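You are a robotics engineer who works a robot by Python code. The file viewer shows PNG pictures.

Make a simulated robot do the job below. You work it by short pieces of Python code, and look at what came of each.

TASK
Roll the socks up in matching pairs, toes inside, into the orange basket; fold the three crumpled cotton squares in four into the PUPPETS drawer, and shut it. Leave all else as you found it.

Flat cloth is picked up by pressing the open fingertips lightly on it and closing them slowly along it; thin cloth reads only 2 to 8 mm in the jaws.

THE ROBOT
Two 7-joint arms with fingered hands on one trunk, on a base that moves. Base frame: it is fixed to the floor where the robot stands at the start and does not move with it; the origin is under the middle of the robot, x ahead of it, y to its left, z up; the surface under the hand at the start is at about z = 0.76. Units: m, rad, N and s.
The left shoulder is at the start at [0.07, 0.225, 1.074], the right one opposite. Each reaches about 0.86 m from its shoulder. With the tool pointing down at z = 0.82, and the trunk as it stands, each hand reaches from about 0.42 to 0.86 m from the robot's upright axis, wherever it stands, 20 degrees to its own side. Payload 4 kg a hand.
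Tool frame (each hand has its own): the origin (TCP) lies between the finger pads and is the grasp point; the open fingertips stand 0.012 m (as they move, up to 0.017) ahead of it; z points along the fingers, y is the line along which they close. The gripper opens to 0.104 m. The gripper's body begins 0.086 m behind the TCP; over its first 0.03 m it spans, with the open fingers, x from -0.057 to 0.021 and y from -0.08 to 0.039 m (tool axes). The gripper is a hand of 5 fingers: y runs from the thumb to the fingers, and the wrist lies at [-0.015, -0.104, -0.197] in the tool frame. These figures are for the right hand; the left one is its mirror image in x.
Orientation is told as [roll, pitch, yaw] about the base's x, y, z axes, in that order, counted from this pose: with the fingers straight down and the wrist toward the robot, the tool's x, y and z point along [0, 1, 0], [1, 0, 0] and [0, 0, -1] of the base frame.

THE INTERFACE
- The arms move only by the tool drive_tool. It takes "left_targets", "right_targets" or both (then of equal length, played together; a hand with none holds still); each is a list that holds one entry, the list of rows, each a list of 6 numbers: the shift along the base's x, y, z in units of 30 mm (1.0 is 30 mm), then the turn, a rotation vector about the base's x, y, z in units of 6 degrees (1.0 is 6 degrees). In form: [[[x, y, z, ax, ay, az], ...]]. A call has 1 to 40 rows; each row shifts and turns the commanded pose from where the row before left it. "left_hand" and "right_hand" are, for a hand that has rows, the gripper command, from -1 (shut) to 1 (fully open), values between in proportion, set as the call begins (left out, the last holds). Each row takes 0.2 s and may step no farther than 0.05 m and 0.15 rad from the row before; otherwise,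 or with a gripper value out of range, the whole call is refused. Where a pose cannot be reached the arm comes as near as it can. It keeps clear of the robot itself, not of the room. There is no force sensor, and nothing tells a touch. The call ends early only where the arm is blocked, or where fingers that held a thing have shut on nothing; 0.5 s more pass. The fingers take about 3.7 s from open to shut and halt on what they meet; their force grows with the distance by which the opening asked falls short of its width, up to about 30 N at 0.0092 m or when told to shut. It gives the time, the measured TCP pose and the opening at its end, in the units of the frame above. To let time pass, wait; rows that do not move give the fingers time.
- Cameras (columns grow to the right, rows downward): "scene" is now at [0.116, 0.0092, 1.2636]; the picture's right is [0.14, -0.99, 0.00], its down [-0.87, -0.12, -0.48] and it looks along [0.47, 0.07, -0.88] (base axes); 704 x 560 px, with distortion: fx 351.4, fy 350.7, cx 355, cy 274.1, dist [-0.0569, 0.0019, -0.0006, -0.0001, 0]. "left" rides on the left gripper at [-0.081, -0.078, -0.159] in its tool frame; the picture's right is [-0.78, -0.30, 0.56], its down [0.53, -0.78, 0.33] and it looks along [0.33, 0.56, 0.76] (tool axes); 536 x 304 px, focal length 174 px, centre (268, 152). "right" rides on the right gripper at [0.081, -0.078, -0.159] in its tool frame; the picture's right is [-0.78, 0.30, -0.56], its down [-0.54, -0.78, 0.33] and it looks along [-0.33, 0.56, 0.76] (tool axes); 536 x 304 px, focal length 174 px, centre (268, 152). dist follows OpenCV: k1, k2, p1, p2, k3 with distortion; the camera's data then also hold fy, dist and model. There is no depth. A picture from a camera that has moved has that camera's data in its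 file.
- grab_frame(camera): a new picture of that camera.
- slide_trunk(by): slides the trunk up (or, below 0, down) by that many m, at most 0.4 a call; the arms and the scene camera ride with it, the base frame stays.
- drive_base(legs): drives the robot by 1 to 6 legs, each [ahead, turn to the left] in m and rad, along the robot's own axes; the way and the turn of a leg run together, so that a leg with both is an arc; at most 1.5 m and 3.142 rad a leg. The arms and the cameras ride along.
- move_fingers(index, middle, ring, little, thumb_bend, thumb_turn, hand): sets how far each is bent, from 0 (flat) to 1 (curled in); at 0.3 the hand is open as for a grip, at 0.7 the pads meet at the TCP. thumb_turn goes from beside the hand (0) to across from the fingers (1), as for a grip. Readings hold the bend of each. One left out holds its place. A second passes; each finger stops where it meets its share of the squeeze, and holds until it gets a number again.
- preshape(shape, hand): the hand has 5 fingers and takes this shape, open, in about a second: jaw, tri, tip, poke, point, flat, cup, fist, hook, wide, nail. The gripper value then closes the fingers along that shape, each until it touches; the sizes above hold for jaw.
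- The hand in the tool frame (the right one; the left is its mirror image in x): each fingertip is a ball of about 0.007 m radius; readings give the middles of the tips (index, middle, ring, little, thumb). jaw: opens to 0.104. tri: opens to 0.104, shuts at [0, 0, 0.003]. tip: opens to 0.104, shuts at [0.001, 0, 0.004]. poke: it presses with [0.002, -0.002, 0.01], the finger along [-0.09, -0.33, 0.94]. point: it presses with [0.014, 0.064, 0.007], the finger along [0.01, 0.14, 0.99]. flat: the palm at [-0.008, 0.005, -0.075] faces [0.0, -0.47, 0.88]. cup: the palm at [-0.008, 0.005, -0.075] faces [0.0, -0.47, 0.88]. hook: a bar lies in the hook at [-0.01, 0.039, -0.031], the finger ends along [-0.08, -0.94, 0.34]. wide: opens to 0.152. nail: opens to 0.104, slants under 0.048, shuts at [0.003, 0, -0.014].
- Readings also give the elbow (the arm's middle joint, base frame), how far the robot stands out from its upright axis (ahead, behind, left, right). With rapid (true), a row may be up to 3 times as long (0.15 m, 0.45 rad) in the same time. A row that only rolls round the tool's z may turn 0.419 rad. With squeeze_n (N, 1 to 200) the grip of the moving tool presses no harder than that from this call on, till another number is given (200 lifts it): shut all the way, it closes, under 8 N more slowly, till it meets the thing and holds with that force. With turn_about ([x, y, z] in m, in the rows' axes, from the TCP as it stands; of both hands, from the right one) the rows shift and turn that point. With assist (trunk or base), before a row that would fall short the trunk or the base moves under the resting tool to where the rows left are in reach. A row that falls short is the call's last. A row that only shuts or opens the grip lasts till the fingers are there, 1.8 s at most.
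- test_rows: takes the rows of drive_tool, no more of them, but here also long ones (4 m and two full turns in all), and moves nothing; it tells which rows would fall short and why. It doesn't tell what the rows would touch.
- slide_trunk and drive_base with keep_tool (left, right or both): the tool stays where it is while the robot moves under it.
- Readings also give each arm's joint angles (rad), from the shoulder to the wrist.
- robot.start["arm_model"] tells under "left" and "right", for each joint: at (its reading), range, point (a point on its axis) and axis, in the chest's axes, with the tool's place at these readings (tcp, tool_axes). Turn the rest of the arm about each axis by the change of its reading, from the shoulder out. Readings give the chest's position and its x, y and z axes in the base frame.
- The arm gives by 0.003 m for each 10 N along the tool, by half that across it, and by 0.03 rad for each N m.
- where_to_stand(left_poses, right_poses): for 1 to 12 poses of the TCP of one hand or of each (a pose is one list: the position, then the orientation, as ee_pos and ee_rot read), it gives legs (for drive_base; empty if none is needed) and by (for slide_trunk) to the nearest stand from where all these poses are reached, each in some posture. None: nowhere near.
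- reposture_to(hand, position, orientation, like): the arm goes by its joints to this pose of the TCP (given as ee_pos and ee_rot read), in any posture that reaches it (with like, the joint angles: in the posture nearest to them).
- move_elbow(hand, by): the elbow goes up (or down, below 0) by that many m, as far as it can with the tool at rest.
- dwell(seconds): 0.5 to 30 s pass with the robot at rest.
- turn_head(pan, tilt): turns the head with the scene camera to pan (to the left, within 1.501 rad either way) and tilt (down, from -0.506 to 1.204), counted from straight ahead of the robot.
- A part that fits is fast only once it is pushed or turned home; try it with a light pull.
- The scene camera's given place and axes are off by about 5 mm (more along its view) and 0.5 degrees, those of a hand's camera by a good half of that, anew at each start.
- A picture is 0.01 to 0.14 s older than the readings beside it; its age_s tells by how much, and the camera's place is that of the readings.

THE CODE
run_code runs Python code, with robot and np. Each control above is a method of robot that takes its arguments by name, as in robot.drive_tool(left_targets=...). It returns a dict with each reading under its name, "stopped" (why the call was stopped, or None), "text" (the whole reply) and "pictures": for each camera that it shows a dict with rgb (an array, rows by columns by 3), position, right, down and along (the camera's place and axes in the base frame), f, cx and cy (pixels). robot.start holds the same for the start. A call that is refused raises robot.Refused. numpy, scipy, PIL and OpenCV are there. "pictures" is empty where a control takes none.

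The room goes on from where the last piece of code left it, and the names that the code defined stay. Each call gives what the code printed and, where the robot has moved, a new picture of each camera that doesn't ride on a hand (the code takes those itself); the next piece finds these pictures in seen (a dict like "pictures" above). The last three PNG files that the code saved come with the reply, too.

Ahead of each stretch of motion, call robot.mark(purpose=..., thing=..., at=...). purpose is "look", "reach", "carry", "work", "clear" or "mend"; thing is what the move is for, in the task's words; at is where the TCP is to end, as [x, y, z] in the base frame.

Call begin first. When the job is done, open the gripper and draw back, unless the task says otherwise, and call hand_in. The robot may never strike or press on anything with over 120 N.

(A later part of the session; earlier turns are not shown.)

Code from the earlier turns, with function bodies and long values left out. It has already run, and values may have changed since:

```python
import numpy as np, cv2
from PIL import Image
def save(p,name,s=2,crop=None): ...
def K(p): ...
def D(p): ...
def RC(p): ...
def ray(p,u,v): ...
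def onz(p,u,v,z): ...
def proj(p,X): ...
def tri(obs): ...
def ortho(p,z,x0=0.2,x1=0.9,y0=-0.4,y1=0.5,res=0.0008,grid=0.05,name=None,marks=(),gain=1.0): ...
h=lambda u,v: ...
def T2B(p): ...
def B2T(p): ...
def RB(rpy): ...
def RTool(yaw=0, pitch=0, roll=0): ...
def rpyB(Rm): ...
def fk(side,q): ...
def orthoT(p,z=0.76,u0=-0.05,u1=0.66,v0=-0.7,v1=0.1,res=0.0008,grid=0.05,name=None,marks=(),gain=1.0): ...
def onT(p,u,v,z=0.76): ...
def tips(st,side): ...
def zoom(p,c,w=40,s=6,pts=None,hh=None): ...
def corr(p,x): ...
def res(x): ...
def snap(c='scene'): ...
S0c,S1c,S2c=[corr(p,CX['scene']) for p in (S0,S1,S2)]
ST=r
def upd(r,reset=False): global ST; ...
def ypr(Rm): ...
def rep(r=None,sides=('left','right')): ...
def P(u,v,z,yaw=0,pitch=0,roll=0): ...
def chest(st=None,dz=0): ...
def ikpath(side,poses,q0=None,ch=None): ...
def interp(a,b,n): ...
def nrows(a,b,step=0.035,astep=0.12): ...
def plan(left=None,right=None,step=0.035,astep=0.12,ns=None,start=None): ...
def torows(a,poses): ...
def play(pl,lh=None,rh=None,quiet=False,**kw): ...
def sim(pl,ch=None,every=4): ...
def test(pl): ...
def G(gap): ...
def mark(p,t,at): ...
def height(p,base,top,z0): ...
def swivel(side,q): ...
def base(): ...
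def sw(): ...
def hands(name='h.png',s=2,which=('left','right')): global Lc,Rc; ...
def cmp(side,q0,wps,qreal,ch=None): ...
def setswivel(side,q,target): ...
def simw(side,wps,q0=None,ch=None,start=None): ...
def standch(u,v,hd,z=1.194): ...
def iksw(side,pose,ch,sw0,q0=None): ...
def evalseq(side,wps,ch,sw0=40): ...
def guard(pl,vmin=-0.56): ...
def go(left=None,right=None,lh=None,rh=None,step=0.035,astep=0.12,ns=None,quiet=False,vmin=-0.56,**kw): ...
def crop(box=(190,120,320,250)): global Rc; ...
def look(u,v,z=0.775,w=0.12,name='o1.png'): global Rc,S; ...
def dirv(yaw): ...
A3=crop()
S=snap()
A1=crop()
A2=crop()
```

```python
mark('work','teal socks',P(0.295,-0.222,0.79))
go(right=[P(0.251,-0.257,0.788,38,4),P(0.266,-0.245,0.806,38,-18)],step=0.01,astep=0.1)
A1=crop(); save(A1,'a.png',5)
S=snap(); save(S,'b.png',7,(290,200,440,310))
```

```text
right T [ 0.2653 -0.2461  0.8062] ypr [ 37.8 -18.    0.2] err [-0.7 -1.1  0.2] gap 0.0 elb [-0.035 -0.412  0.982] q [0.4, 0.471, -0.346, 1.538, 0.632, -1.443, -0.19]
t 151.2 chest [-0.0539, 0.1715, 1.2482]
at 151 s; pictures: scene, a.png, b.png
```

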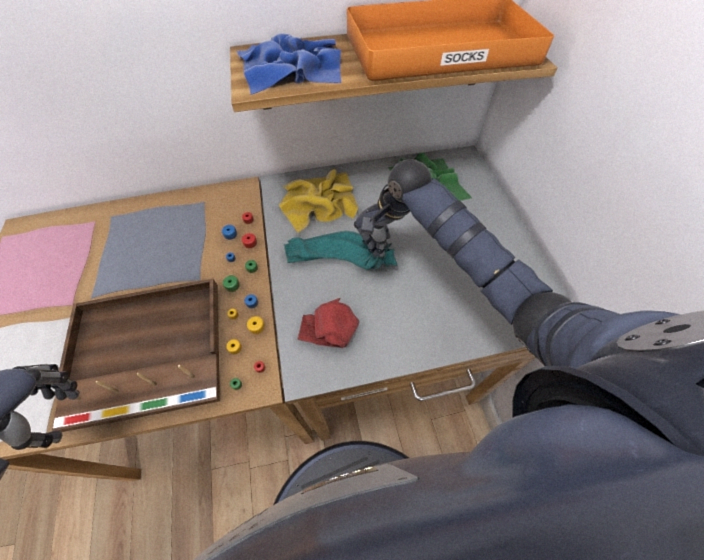

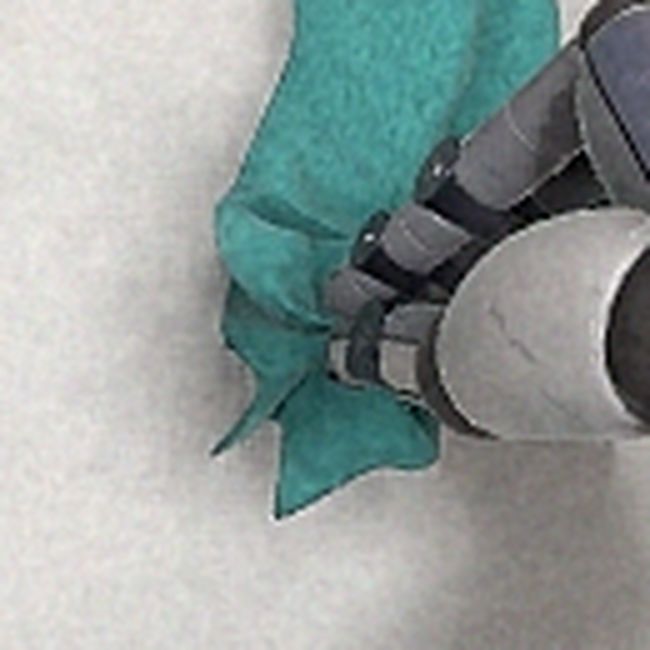

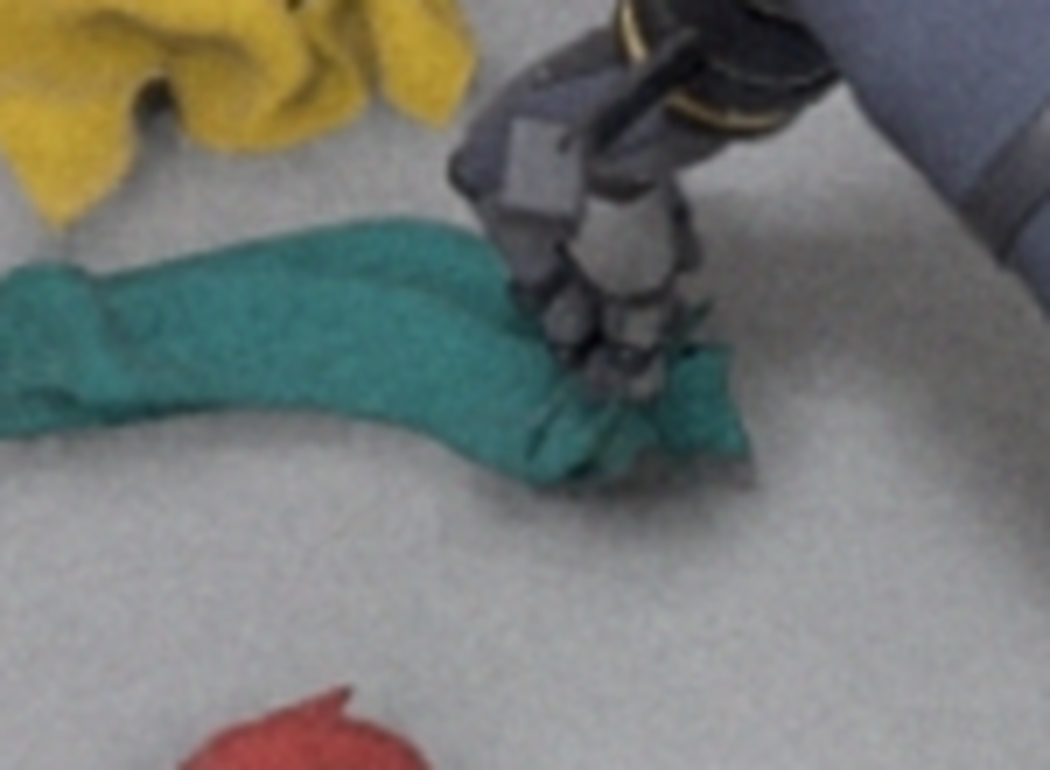

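```python
go(right=[P(0.287,-0.228,0.805,39,-40),P(0.299,-0.218,0.788,40,-50)],step=0.009,astep=0.09)
A1=crop()
mark('clear','teal socks',P(0.303,-0.215,0.825))
go(right=[P(0.300,-0.217,0.793,40,-48),P(0.305,-0.213,0.825,40,-36)],ns=[4,3],rh=G(0.028),quiet=True)
mark('reach','teal socks',P(0.28,-0.235,0.78))
go(right=[P(0.275,-0.240,0.83,40,8)],ns=[6],rh=G(0.04))
look(0.29,-0.21,z=0.772,w=0.1); save(np.hstack([A1,crop()]),'a.png',5)
```

```text
right T [ 0.2984 -0.2194  0.7888] ypr [ 40.  -49.9  -0.2] err [-0.6 -1.4  0.8] gap 0.0 elb [ 0.086 -0.276  1.067] q [0.937, 0.127, -0.62, 0.559, 0.492, -1.607, -0.323]
t 153.8 chest [-0.0541, 0.1712, 1.2482]
right T [ 0.2744 -0.2409  0.831 ] ypr [40.1  8.2 -0.1] err [-0.6 -0.9  1. ] gap 0.0398 elb [-0.105 -0.441  0.966] q [0.134, 0.518, -0.145, 1.737, 0.803, -1.026, -0.367]
t 157.3 chest [-0.0544, 0.1706, 1.2482]
at 157 s; pictures: scene, o1.png, a.png
```

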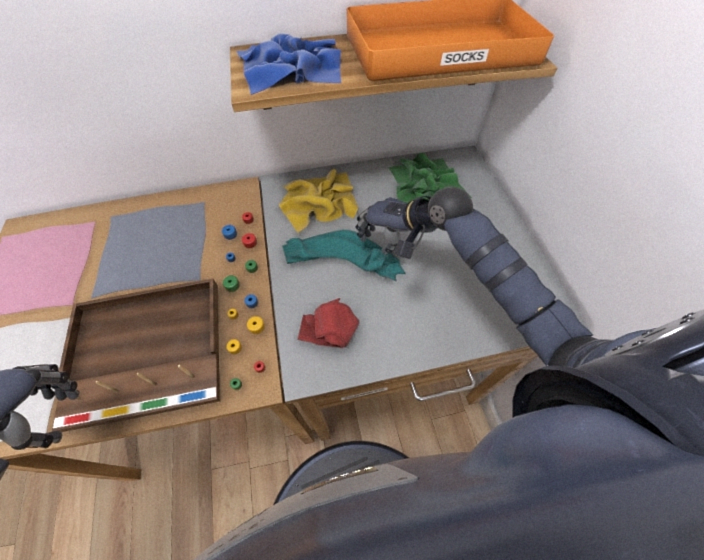

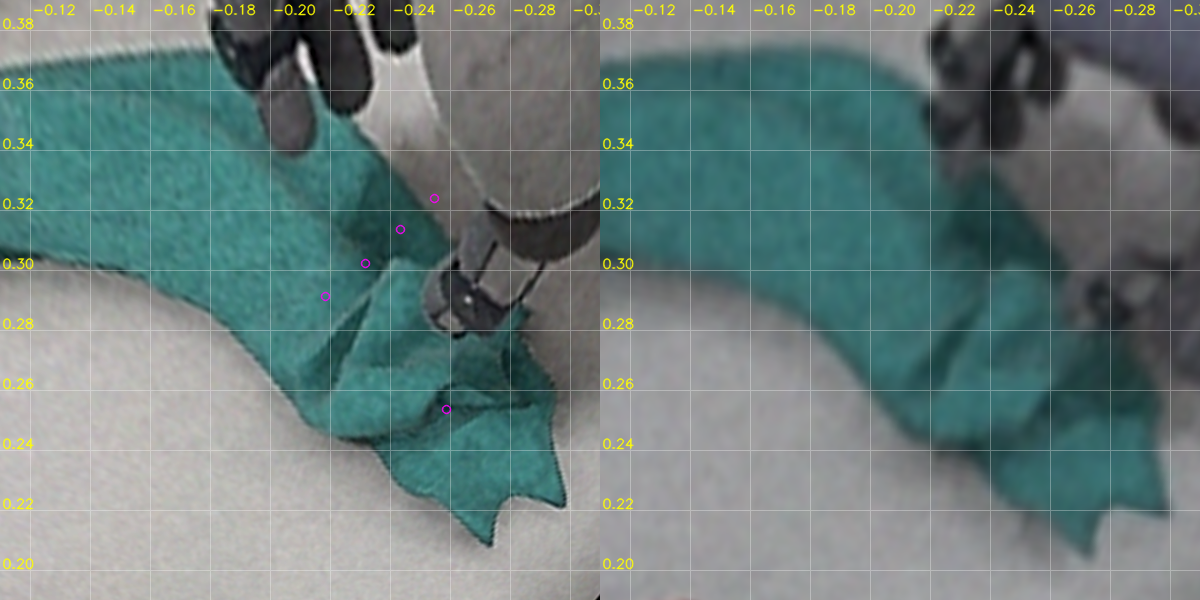

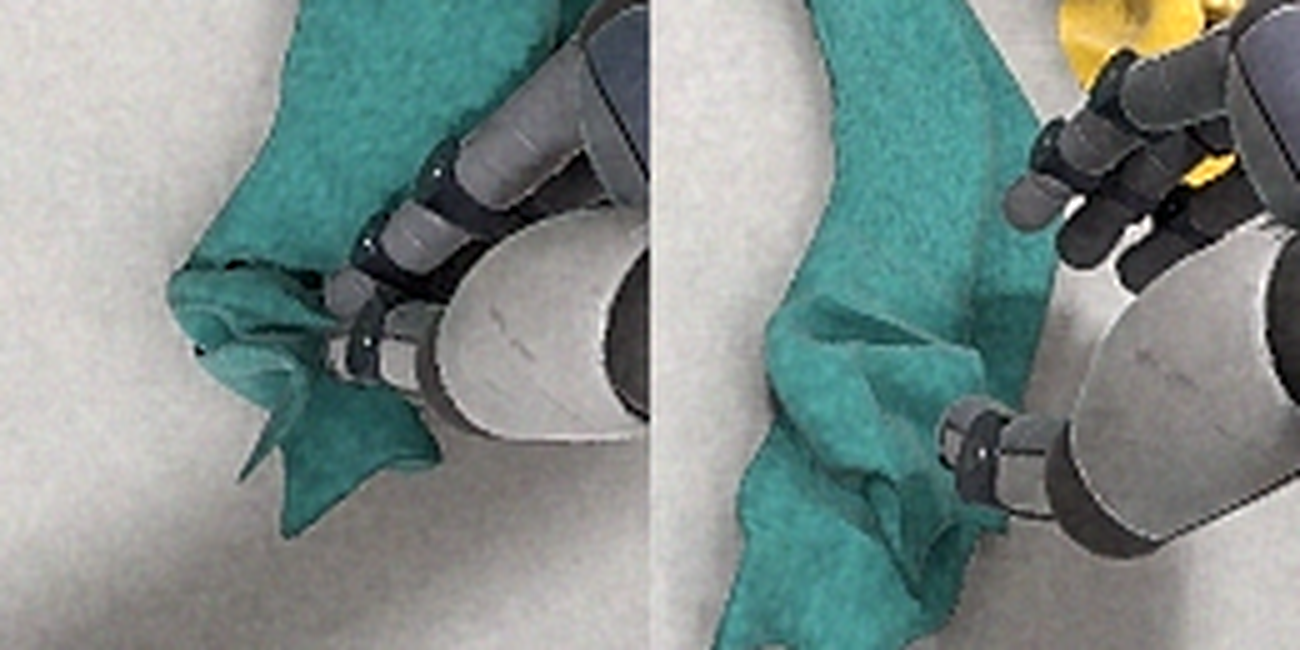

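```python
b=base()[0]
teal=[P(0.249,-0.261,0.775,38,8),P(0.318,-0.205,0.79,45,-42),P(0.29,-0.228,0.778,45,10),P(0.335,-0.165,0.795,70,-40),P(0.32,-0.195,0.778,60,10),P(0.335,-0.12,0.797,85,-38),P(0.33,-0.16,0.778,75,10),P(0.335,-0.07,0.8,88,-36)]
for hd,z in [(10,1.19),(22,1.21),(25,1.209)]:
    print(hd,z); simw('right',teal,ch=standch(*b,hd,z))
```

```text
10 1.19
  [ 0.249 -0.261  0.775] [38.  8.  0.] q [ 0.02  0.56 -0.08  1.83  0.81 -1.02 -0.33] sw 39.6 elb [-0.13 -0.46  0.91] minv -0.457 wr [ 0.16 -0.35  0.96] 
  [ 0.318 -0.205  0.79 ] [ 45. -42.   0.] q [ 0.92  0.22 -0.6   0.86  0.57 -1.71 -0.33] sw 36.1 elb [ 0.08 -0.3   1.01] minv -0.452 wr [ 0.37 -0.18  1.01] 
  [ 0.29  -0.228  0.778] [45. 10.  0.] q [ 0.2   0.51 -0.16  1.66  0.9  -1.02 -0.49] sw 36.2 elb [-0.09 -0.43  0.91] minv -0.435 wr [ 0.2  -0.34  0.95] 
  [ 0.335 -0.165  0.795] [ 70. -40.   0.] q [ 0.99  0.15 -0.73  0.79  0.64 -1.63 -0.67] sw 40.5 elb [ 0.09 -0.28  1.02] minv -0.431 wr [ 0.37 -0.13  1.01] 
  [ 0.32  -0.195  0.778] [60. 10.  0.] q [ 0.4   0.46 -0.23  1.41  1.09 -1.13 -0.83] sw 33.1 elb [-0.03 -0.41  0.92] minv -0.406 wr [ 0.26 -0.32  0.95] 
  [ 0.335 -0.12   0.797] [ 85. -38.   0.] q [ 1.01  0.09 -0.8   0.77  0.68 -1.6  -0.85] sw 42.0 elb [ 0.1  -0.25  1.03] minv -0.401 wr [ 0.35 -0.08  1.02] 
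  [ 0.33  -0.16   0.778] [75. 10.  0.] q [ 0.57  0.39 -0.3   1.19  1.2  -1.25 -1.1 ] sw 30.8 elb [ 0.01 -0.38  0.94] minv -0.376 wr [ 0.31 -0.3   0.95] 
  [ 0.335 -0.07   0.8  ] [ 88. -36.   0.] q [ 1.07 -0.03 -0.82  0.63  0.7  -1.53 -0.89] sw 41.2 elb [ 0.1  -0.22  1.04] minv -0.370 wr [ 0.35 -0.04  1.02] 
22 1.21
  [ 0.249 -0.261  0.775] [38.  8.  0.] q [-0.31  0.62  0.2   1.89  0.88 -0.88 -0.32] sw 50.8 elb [-0.13 -0.47  0.95] minv -0.469 wr [ 0.16 -0.35  0.96] 
  [ 0.318 -0.205  0.79 ] [ 45. -42.   0.] q [ 0.7   0.5  -0.47  1.13  0.64 -1.74 -0.25] sw 41.3 elb [ 0.09 -0.33  1.  ] minv -0.466 wr [ 0.37 -0.18  1.01] 
  [ 0.29  -0.228  0.778] [45. 10.  0.] q [-0.11  0.65  0.08  1.75  0.99 -0.88 -0.47] sw 48.1 elb [-0.08 -0.45  0.95] minv -0.453 wr [ 0.2  -0.34  0.95] 
  [ 0.335 -0.165  0.795] [ 70. -40.   0.] q [ 0.79  0.45 -0.62  1.09  0.69 -1.68 -0.58] sw 44.7 elb [ 0.11 -0.3   1.01] minv -0.451 wr [ 0.37 -0.13  1.01] 
  [ 0.32  -0.195  0.778] [60. 10.  0.] q [ 0.12  0.64 -0.04  1.53  1.2  -1.01 -0.81] sw 44.8 elb [-0.03 -0.43  0.95] minv -0.428 wr [ 0.26 -0.32  0.95] 
  [ 0.335 -0.12   0.797] [ 85. -38.   0.] q [ 0.83  0.4  -0.7   1.09  0.73 -1.65 -0.75] sw 45.7 elb [ 0.11 -0.28  1.01] minv -0.424 wr [ 0.35 -0.08  1.02] 
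  [ 0.33  -0.16   0.778] [75. 10.  0.] q [ 0.31  0.61 -0.14  1.34  1.32 -1.16 -1.08] sw 41.7 elb [ 0.02 -0.4   0.96] minv -0.398 wr [ 0.31 -0.3   0.95] 
  [ 0.335 -0.07   0.8  ] [ 88. -36.   0.] q [ 0.89  0.3  -0.74  1.    0.74 -1.61 -0.76] sw 44.5 elb [ 0.12 -0.25  1.02] minv -0.392 wr [ 0.35 -0.04  1.02] 
25 1.209
  [ 0.249 -0.261  0.775] [38.  8.  0.] q [-0.39  0.62  0.28  1.92  0.9  -0.86 -0.32] sw 53.7 elb [-0.13 -0.47  0.96] minv -0.470 wr [ 0.16 -0.35  0.96] 
  [ 0.318 -0.205  0.79 ] [ 45. -42.   0.] q [ 0.64  0.57 -0.43  1.2   0.68 -1.75 -0.22] sw 43.6 elb [ 0.1  -0.33  0.99] minv -0.468 wr [ 0.37 -0.18  1.01] 
  [ 0.29  -0.228  0.778] [45. 10.  0.] q [-0.2   0.67  0.15  1.78  1.02 -0.86 -0.45] sw 51.6 elb [-0.08 -0.46  0.95] minv -0.458 wr [ 0.2  -0.34  0.95] 
  [ 0.335 -0.165  0.795] [ 70. -40.   0.] q [ 0.74  0.53 -0.58  1.16  0.72 -1.69 -0.55] sw 46.7 elb [ 0.11 -0.31  1.01] minv -0.456 wr [ 0.37 -0.13  1.01] 
  [ 0.32  -0.195  0.778] [60. 10.  0.] q [ 0.04  0.69  0.02  1.56  1.24 -0.98 -0.79] sw 48.6 elb [-0.02 -0.43  0.96] minv -0.435 wr [ 0.26 -0.32  0.95] 
  [ 0.335 -0.12   0.797] [ 85. -38.   0.] q [ 0.79  0.47 -0.67  1.16  0.76 -1.66 -0.72] sw 47.6 elb [ 0.12 -0.29  1.01] minv -0.431 wr [ 0.35 -0.08  1.02] 
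  [ 0.33  -0.16   0.778] [75. 10.  0.] q [ 0.24  0.67 -0.1   1.39  1.36 -1.13 -1.06] sw 45.6 elb [ 0.02 -0.41  0.96] minv -0.405 wr [ 0.31 -0.3   0.95] 
  [ 0.335 -0.07   0.8  ] [ 88. -36.   0.] q [ 0.85  0.39 -0.72  1.09  0.76 -1.62 -0.72] sw 46.3 elb [ 0.13 -0.25  1.01] minv -0.400 wr [ 0.35 -0.04  1.02]
at 157 s; pictures: none, as the robot has not moved
```

```python
S=snap()
a=zoom(S,(290,70),70,5,hh=50); b_=zoom(S,(500,50),70,5,hh=50)
c=zoom(S2c,(95,140),70,5,hh=50); d=zoom(S2c,(375,100),70,5,hh=50)
Image.fromarray(np.vstack([np.hstack([a,b_]),np.hstack([c,d])])).save('a.png')
Ssh=S
```

```text
at 157 s; pictures: a.png
```

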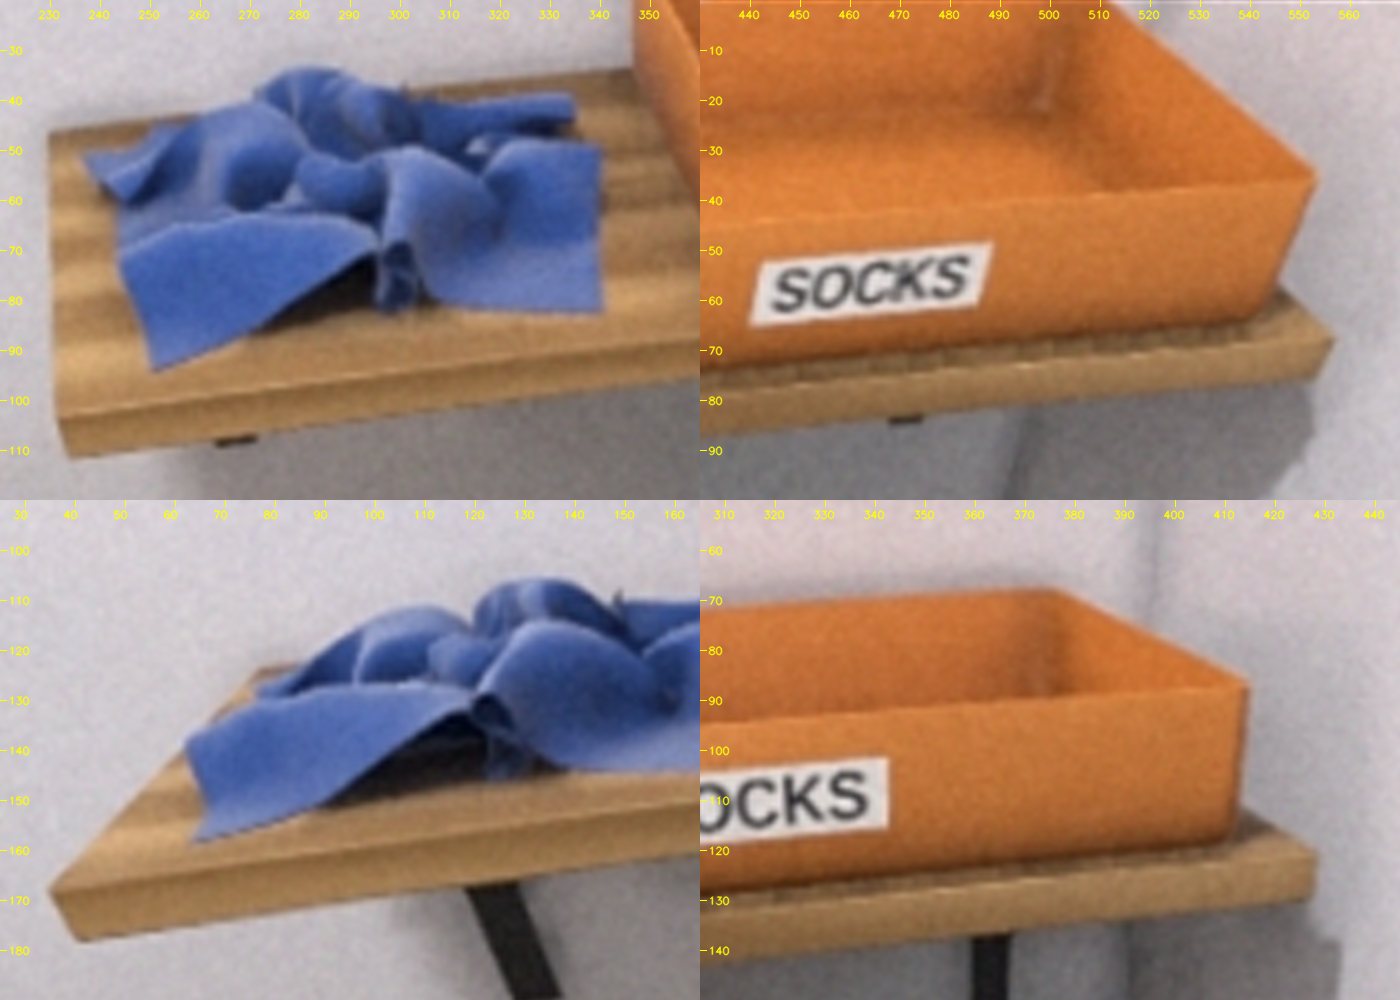

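```python
def triT(obs): X,e=tri(obs); return B2T(X).round(4),e
for nm,a,b_ in [('FL top',(231,103.5),(35.5,168)),('FL bot',(234,112),(41,178.3)),('FR top',(556.5,68),(428.5,122)),('FR bot',(553,75.5),(427.5,129.7)),('BL',(229.7,46.3),(77,123.5)),('basket FR top',(552.5,36),(415,86.5)),('blue FL',(250.7,94.3),(64,158.7)),('blue FR',(340.7,82.3),h(351,287))]:
    print(nm,triT([(Ssh,*a),(S2c,*b_)]))
print([onT(S2c,*h(*p),1.16) for p in [(398,210),(830,172),(752,136),(404,161)]])
```

```text
FL top (array([ 0.4282, -0.0096,  1.0955]), [0.0005, 0.0005])
FL bot (array([ 0.426 , -0.0106,  1.0803]), [0.0003, 0.0003])
FR top (array([ 0.4299, -0.6424,  1.0941]), [0.0002, 0.0002])
FR bot (array([ 0.4284, -0.6409,  1.0801]), [0.0004, 0.0004])
BL (array([ 0.6433, -0.0107,  1.0977]), [0.0003, 0.0003])
basket FR top (array([ 0.4418, -0.6131,  1.1522]), [0.0013, 0.0013])
blue FL (array([ 0.4455, -0.0449,  1.0975]), [0.0004, 0.0004])
blue FR (array([ 0.4469, -0.2072,  1.0982]), [0.0002, 0.0002])
[array([ 0.4088, -0.2598,  1.16  ]), array([ 0.4172, -0.6008,  1.16  ]), array([ 0.5921, -0.5975,  1.16  ]), array([ 0.5896, -0.26  ,  1.16  ])]
at 157 s; pictures: none, as the robot has not moved
```

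```python
mark('mend','teal socks',P(0.249,-0.26,0.772))
go(right=[P(0.248,-0.2605,0.845,38,8)],ns=[3],rh=G(0.029),quiet=True)
upd(robot.slide_trunk(by=-0.05),True); rep()
go(right=[P(0.248,-0.2605,0.783,38,8),P(0.248,-0.2605,0.7735,38,8)],step=[0.012,0.006])
A1=crop()
go(right=[P(0.252,-0.2575,0.7715,38,8)],ns=[6],rh=-1,squeeze_n=15)
A2=crop()
mark('work','teal socks',P(0.32,-0.204,0.79))
go(right=[P(0.253,-0.257,0.789,38,4),P(0.272,-0.242,0.811,39,-15,-4)],step=0.01,astep=0.1)
save(np.hstack([A1,A2,crop()]),'a.png',4)
```

```text
left T [-0.0068  0.2785  0.9046] ypr [-9.1 -0.  -0.1] err [0. 0. 0.] gap 0.0393 elb [-0.311  0.47   1.273] q [0.086, 1.833, -0.686, 2.487, 0.557, -0.55, 1.091]
right T [ 0.2481 -0.2613  0.796 ] ypr [38.   8.2 -0.1] err [0. 0. 0.] gap 0.0278 elb [-0.133 -0.459  0.919] q [0.028, 0.559, -0.07, 1.864, 0.801, -1.052, -0.311]
t 159.6 chest [-0.0542, 0.171, 1.199]
right T [ 0.2477 -0.2601  0.7762] ypr [38.   8.1  0. ] err [-0.3  0.4  2.7] gap 0.0281 elb [-0.136 -0.455  0.916] q [0.019, 0.545, -0.086, 1.817, 0.799, -1.005, -0.342]
t 160.7 chest [-0.0551, 0.171, 1.1991]
right T [ 0.2523 -0.2574  0.7755] ypr [37.9  8.1  0.1] err [0.3 0.1 4. ] gap 0.0 elb [-0.132 -0.452  0.916] q [0.037, 0.538, -0.096, 1.801, 0.794, -1.004, -0.342]
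t 163.0 chest [-0.0551, 0.171, 1.199]
right T [ 0.2722 -0.2414  0.8097] ypr [ 38.8 -15.1  -4.3] err [ 0.2  0.6 -1.3] gap 0.0 elb [-0.027 -0.417  0.94 ] q [0.429, 0.496, -0.346, 1.682, 0.6, -1.522, -0.147]
t 165.7 chest [-0.054, 0.1711, 1.199]
at 166 s; pictures: scene, a.png
```

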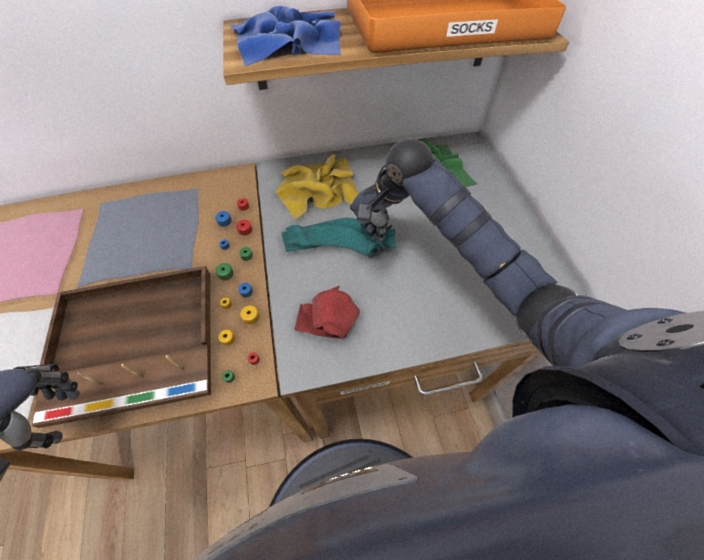

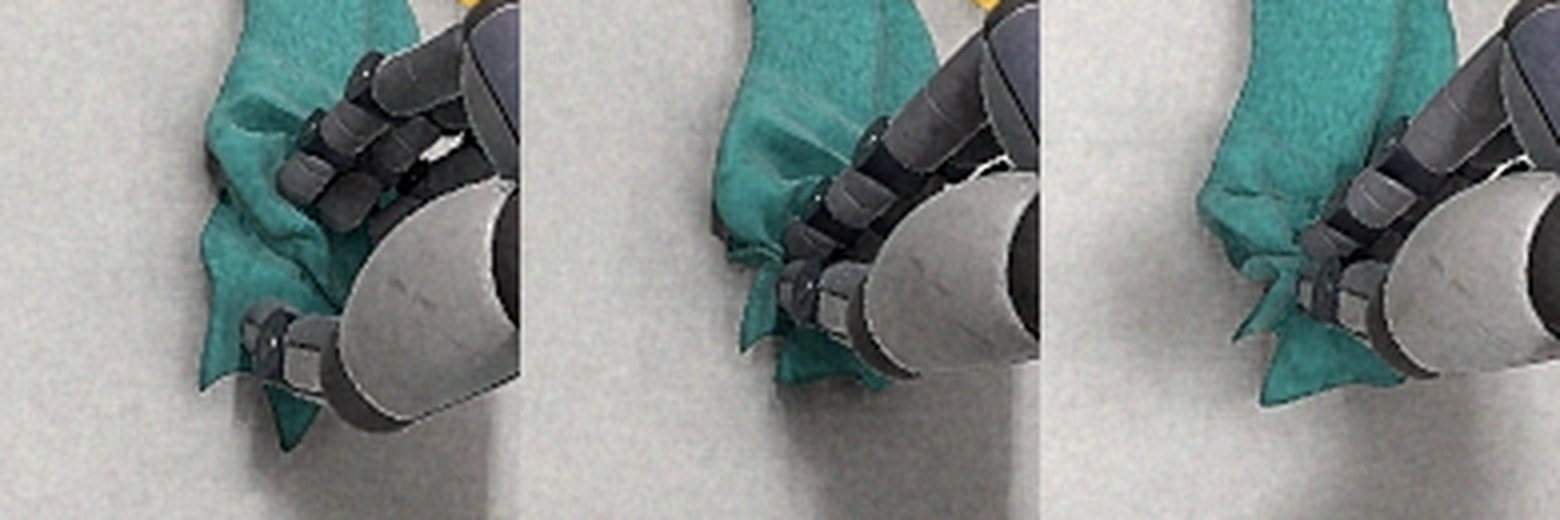

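```python
go(right=[P(0.298,-0.221,0.814,42,-30,-8),P(0.317,-0.204,0.803,45,-40,-10),P(0.321,-0.200,0.785,45,-42,-8)],step=0.009,astep=0.09)
A1=crop()
mark('clear','teal socks',P(0.335,-0.188,0.825))
go(right=[P(0.323,-0.198,0.790,45,-42,-8),P(0.335,-0.188,0.818,45,-32,-10)],ns=[4,3],rh=G(0.026),quiet=True)
mark('reach','teal socks',P(0.29,-0.228,0.78))
go(right=[P(0.292,-0.226,0.835,42,8)],ns=[6],rh=G(0.038))
look(0.30,-0.20,z=0.772,w=0.1); save(np.hstack([A1,crop()]),'a.png',5)
```

```text
right T [ 0.3204 -0.1987  0.7845] ypr [ 45.1 -41.9  -8.1] err [-0.6  1.3 -0.5] gap 0.0 elb [ 0.075 -0.299  1.001] q [0.871, 0.192, -0.646, 0.93, 0.435, -1.672, -0.255]
t 168.8 chest [-0.0541, 0.1712, 1.199]
right T [ 0.2916 -0.2257  0.835 ] ypr [42.   7.9  0.2] err [-0.4  0.3  0. ] gap 0.0372 elb [-0.071 -0.436  0.926] q [0.258, 0.524, -0.159, 1.772, 0.822, -1.169, -0.316]
t 172.9 chest [-0.0539, 0.1714, 1.199]
at 173 s; pictures: scene, o1.png, a.png
```

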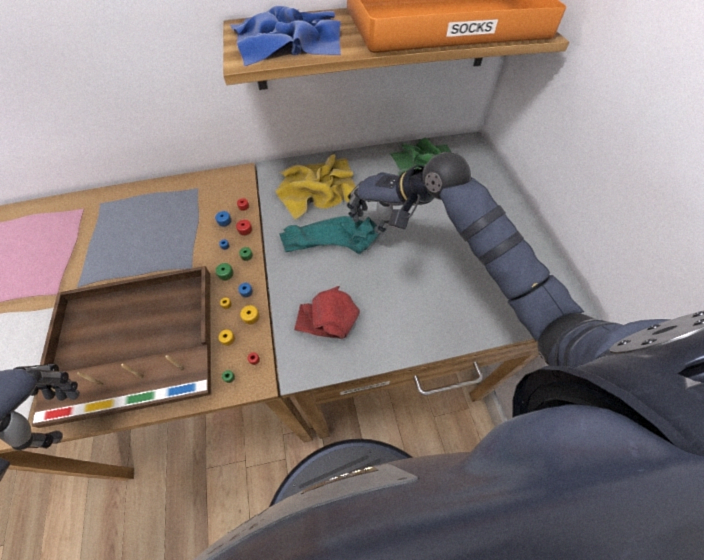

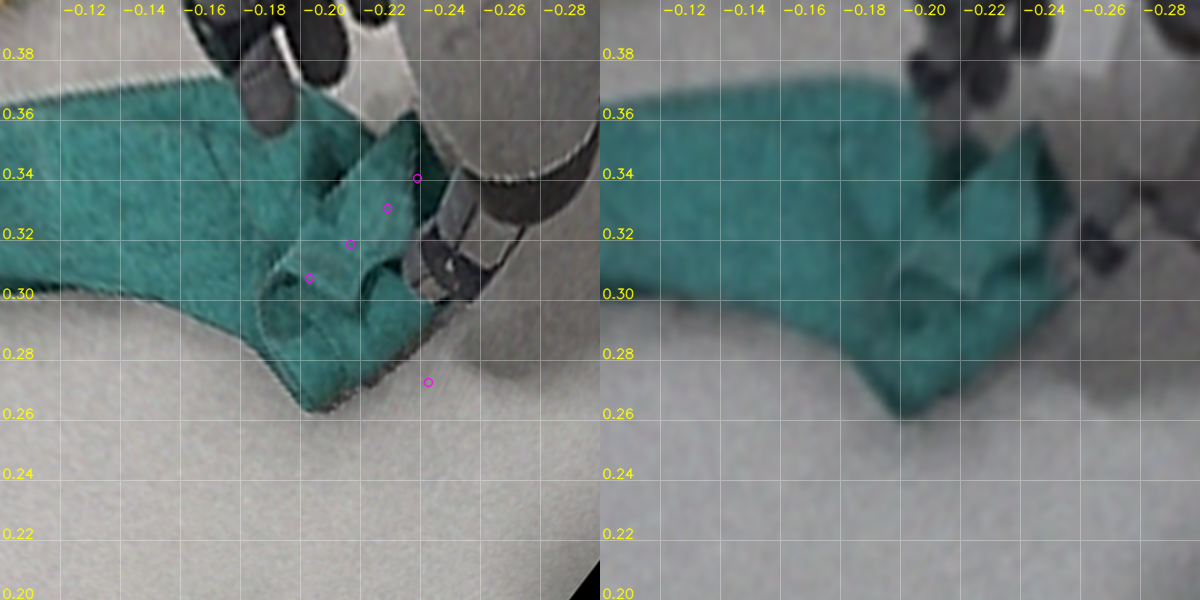

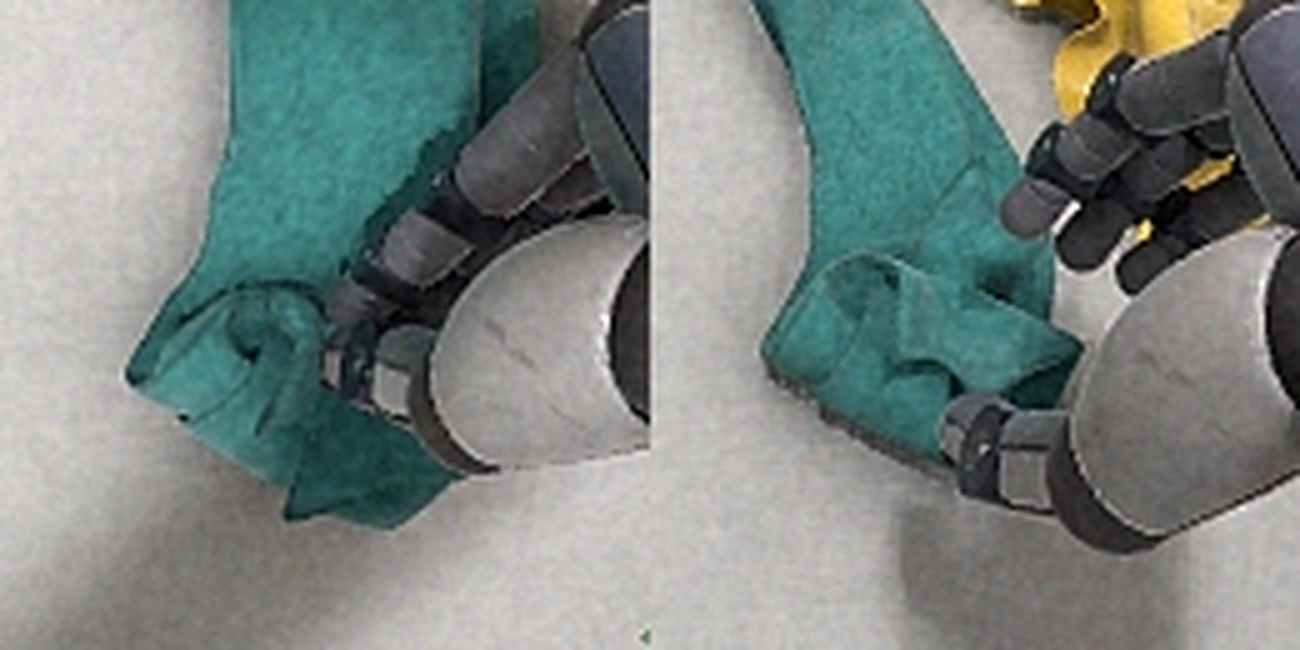

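```python
go(right=[P(0.303,-0.221,0.803,42,8),P(0.303,-0.221,0.7745,42,8)],step=[0.016,0.008],quiet=True)
A1=crop()
mark('work','teal socks',P(0.338,-0.155,0.795))
go(right=[P(0.307,-0.217,0.773,42,10)],ns=[7],rh=-1,squeeze_n=15)
A2=crop()
go(right=[P(0.307,-0.217,0.797,43,5),P(0.317,-0.200,0.822,52,-12,-5)],step=0.01,astep=0.1)
save(np.hstack([A1,A2,crop()]),'a.png',4)
S=snap(); save(S,'b.png',7,(270,180,420,290))
```

```text
right T [ 0.3072 -0.2164  0.7776] ypr [41.8  9.9 -0.3] err [0.2 0.6 4.6] gap 0.0 elb [-0.076 -0.42   0.916] q [0.244, 0.466, -0.199, 1.6, 0.819, -0.986, -0.436]
t 176.4 chest [-0.0553, 0.1711, 1.199]
right T [ 0.3165 -0.1995  0.8217] ypr [ 51.6 -12.4  -4.9] err [-0.5  0.5 -0.3] gap 0.0 elb [ 0.014 -0.392  0.959] q [0.595, 0.438, -0.438, 1.499, 0.696, -1.447, -0.367]
t 178.4 chest [-0.054, 0.1717, 1.199]
at 179 s; pictures: scene, a.png, b.png
```

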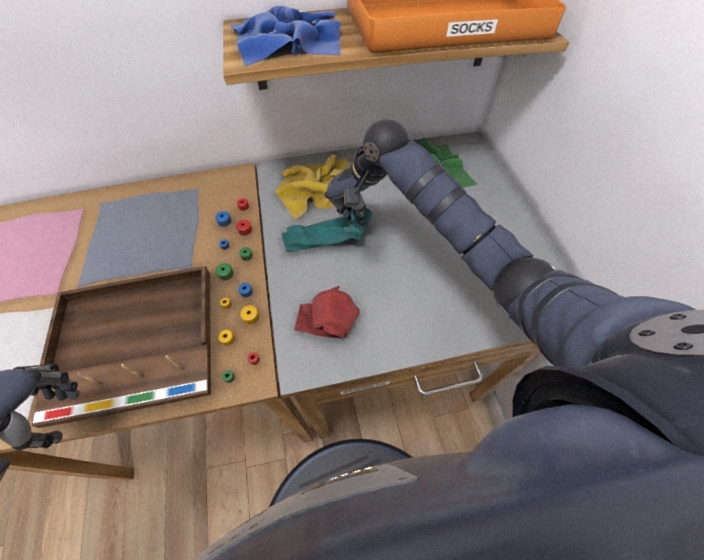

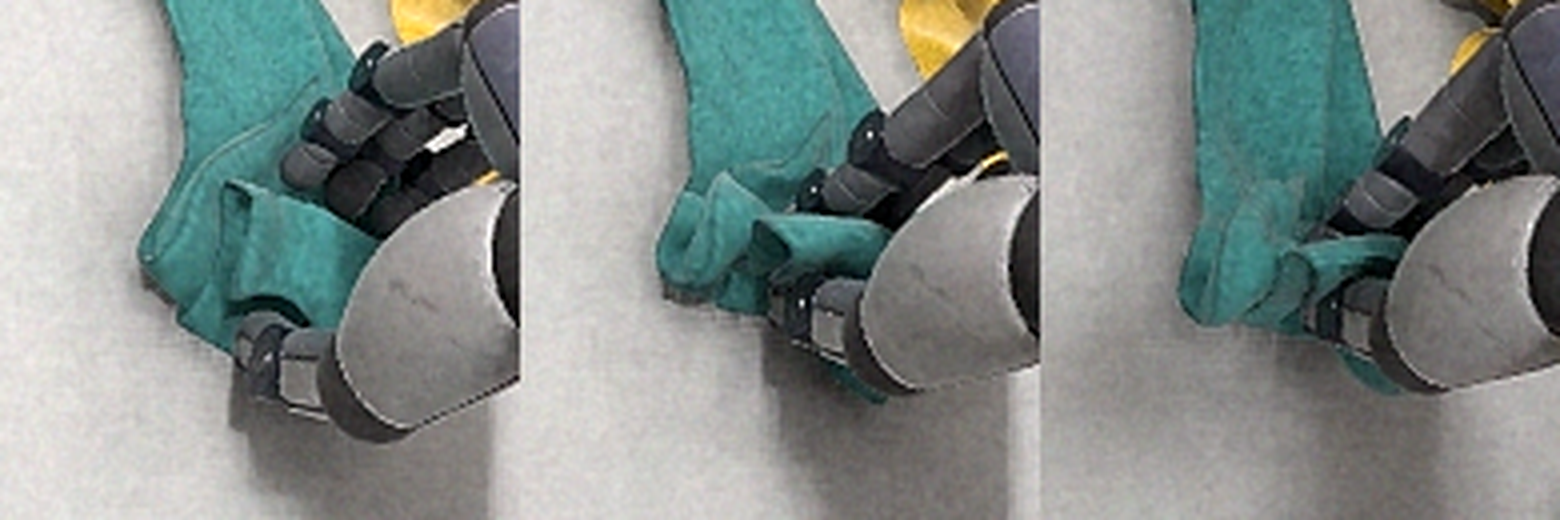

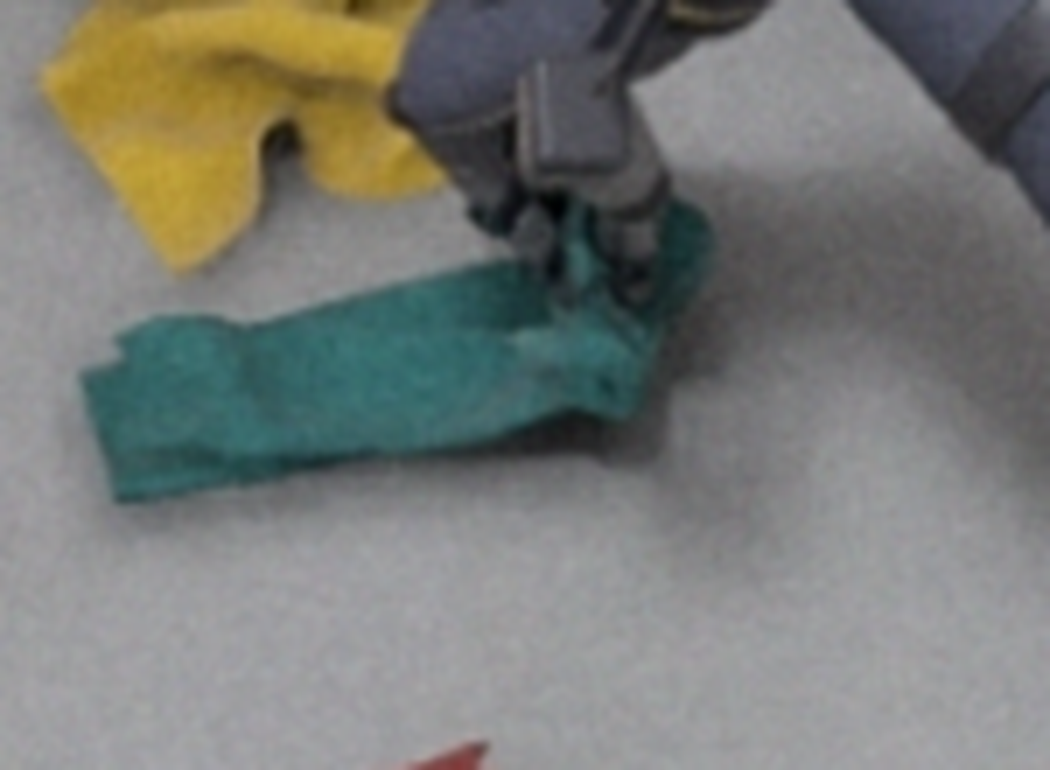

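```python
go(right=[P(0.326,-0.175,0.820,62,-28,-9),P(0.331,-0.152,0.806,70,-40,-10),P(0.331,-0.148,0.790,72,-42,-8)],step=0.009,astep=0.09)
A1=crop()
mark('clear','teal socks',P(0.333,-0.14,0.825))
go(right=[P(0.331,-0.147,0.795,72,-41,-8),P(0.332,-0.140,0.828,72,-28,-12)],ns=[4,3],rh=G(0.028),quiet=True)
mark('reach','teal socks',P(0.318,-0.185,0.78))
go(right=[P(0.315,-0.185,0.84,65,10)],ns=[6],rh=G(0.04))
look(0.32,-0.15,z=0.775,w=0.11); save(np.hstack([A1,crop()]),'a.png',5)
```

```text
right T [ 0.3312 -0.1476  0.7899] ypr [ 71.8 -41.9  -8.1] err [ 0.2  0.4 -0.1] gap 0.0 elb [ 0.081 -0.276  1.012] q [0.923, 0.133, -0.796, 0.915, 0.511, -1.597, -0.579]
t 183.0 chest [-0.0542, 0.1714, 1.199]
right T [ 0.3156 -0.1846  0.8396] ypr [65.   9.8  0.1] err [ 0.6  0.4 -0.4] gap 0.0411 elb [-0.016 -0.41   0.944] q [0.473, 0.473, -0.241, 1.496, 1.121, -1.262, -0.784]
t 186.8 chest [-0.054, 0.1715, 1.199]
at 188 s; pictures: scene, o1.png, a.png
```

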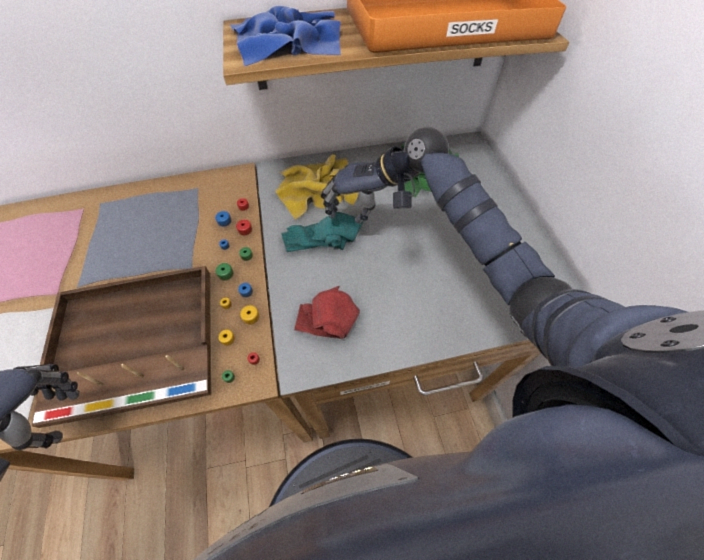

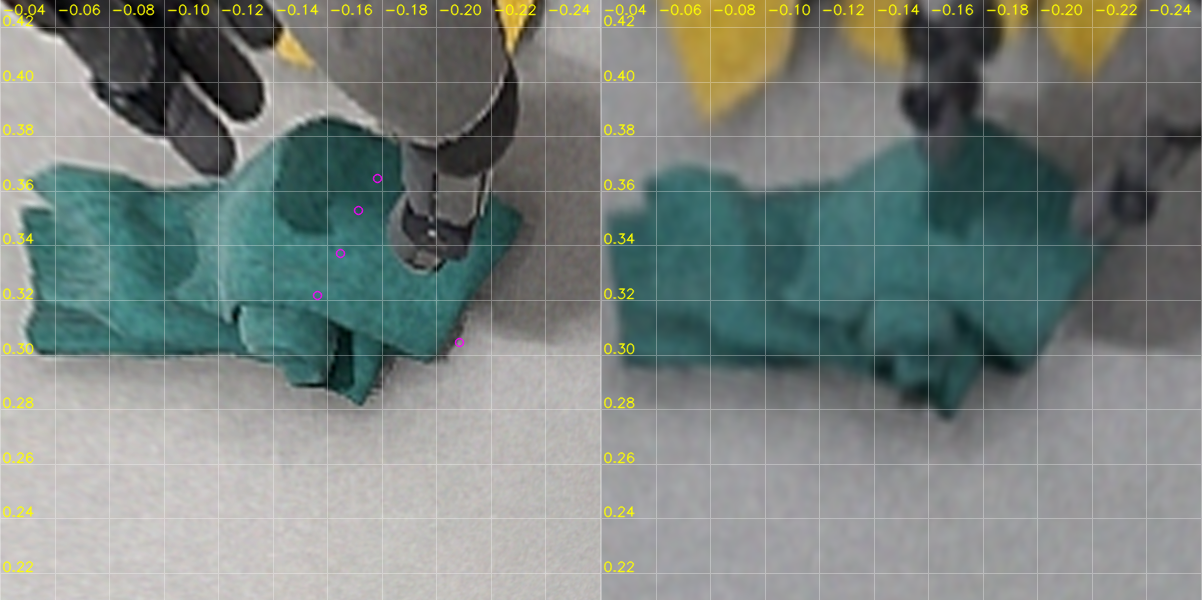

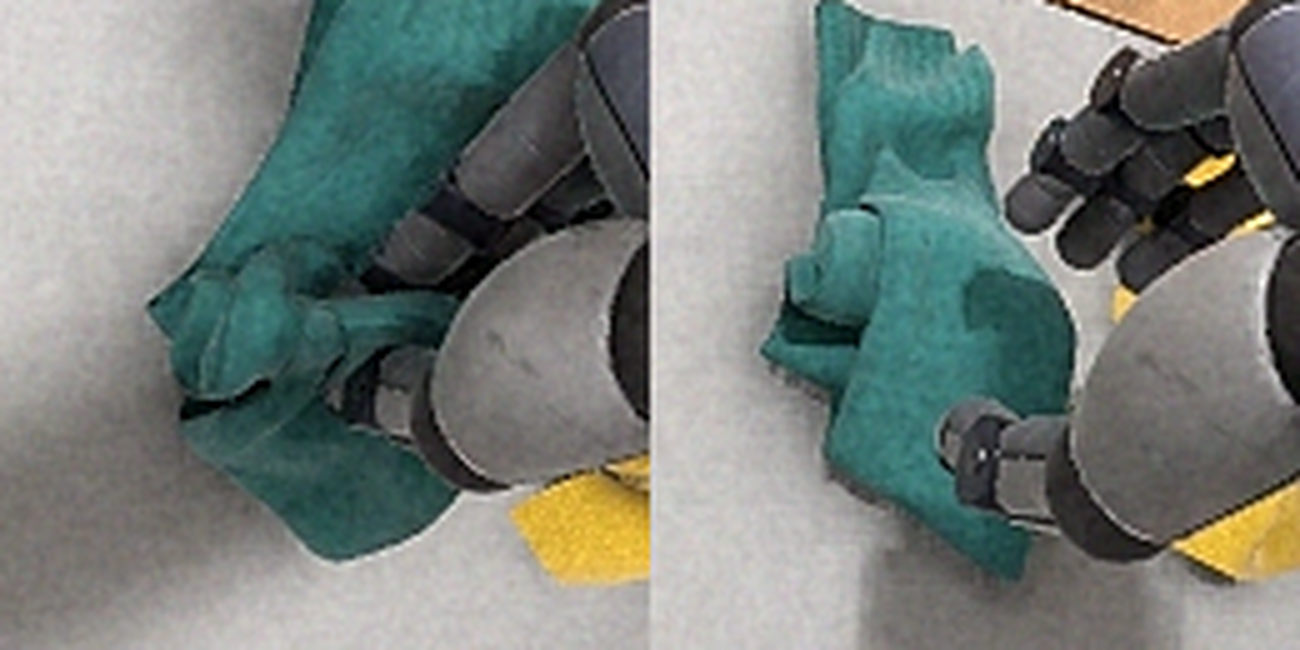

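```python
go(right=[P(0.332,-0.162,0.808,82,0),P(0.332,-0.162,0.783,82,0)],step=[0.014,0.009],quiet=True)
A1=crop()
mark('work','teal socks',P(0.33,-0.125,0.795))
go(right=[P(0.332,-0.162,0.782,82,0)],ns=[7],rh=-1,squeeze_n=15)
A2=crop()
go(right=[P(0.331,-0.165,0.803,82,-8,-3),P(0.329,-0.165,0.822,82,-32,-10)],step=0.01,astep=0.1)
save(np.hstack([A1,A2,crop()]),'a.png',4)
S=snap(); save(S,'b.png',7,(260,170,410,280))
```

```text
right T [ 0.3318 -0.162   0.7829] ypr [82.1 -0.  -0.1] err [-0.2 -0.   0.9] gap 0.0 elb [ 0.037 -0.365  0.971] q [0.689, 0.368, -0.431, 1.1, 1.119, -1.353, -1.117]
t 193.1 chest [-0.0544, 0.171, 1.199]
right T [ 0.3295 -0.1652  0.8219] ypr [ 81.9 -32.1 -10.1] err [ 0.5 -0.2 -0.1] gap 0.0 elb [ 0.069 -0.339  0.998] q [0.841, 0.316, -0.744, 1.258, 0.656, -1.585, -0.721]
t 195.3 chest [-0.054, 0.171, 1.199]
at 195 s; pictures: scene, a.png, b.png
```

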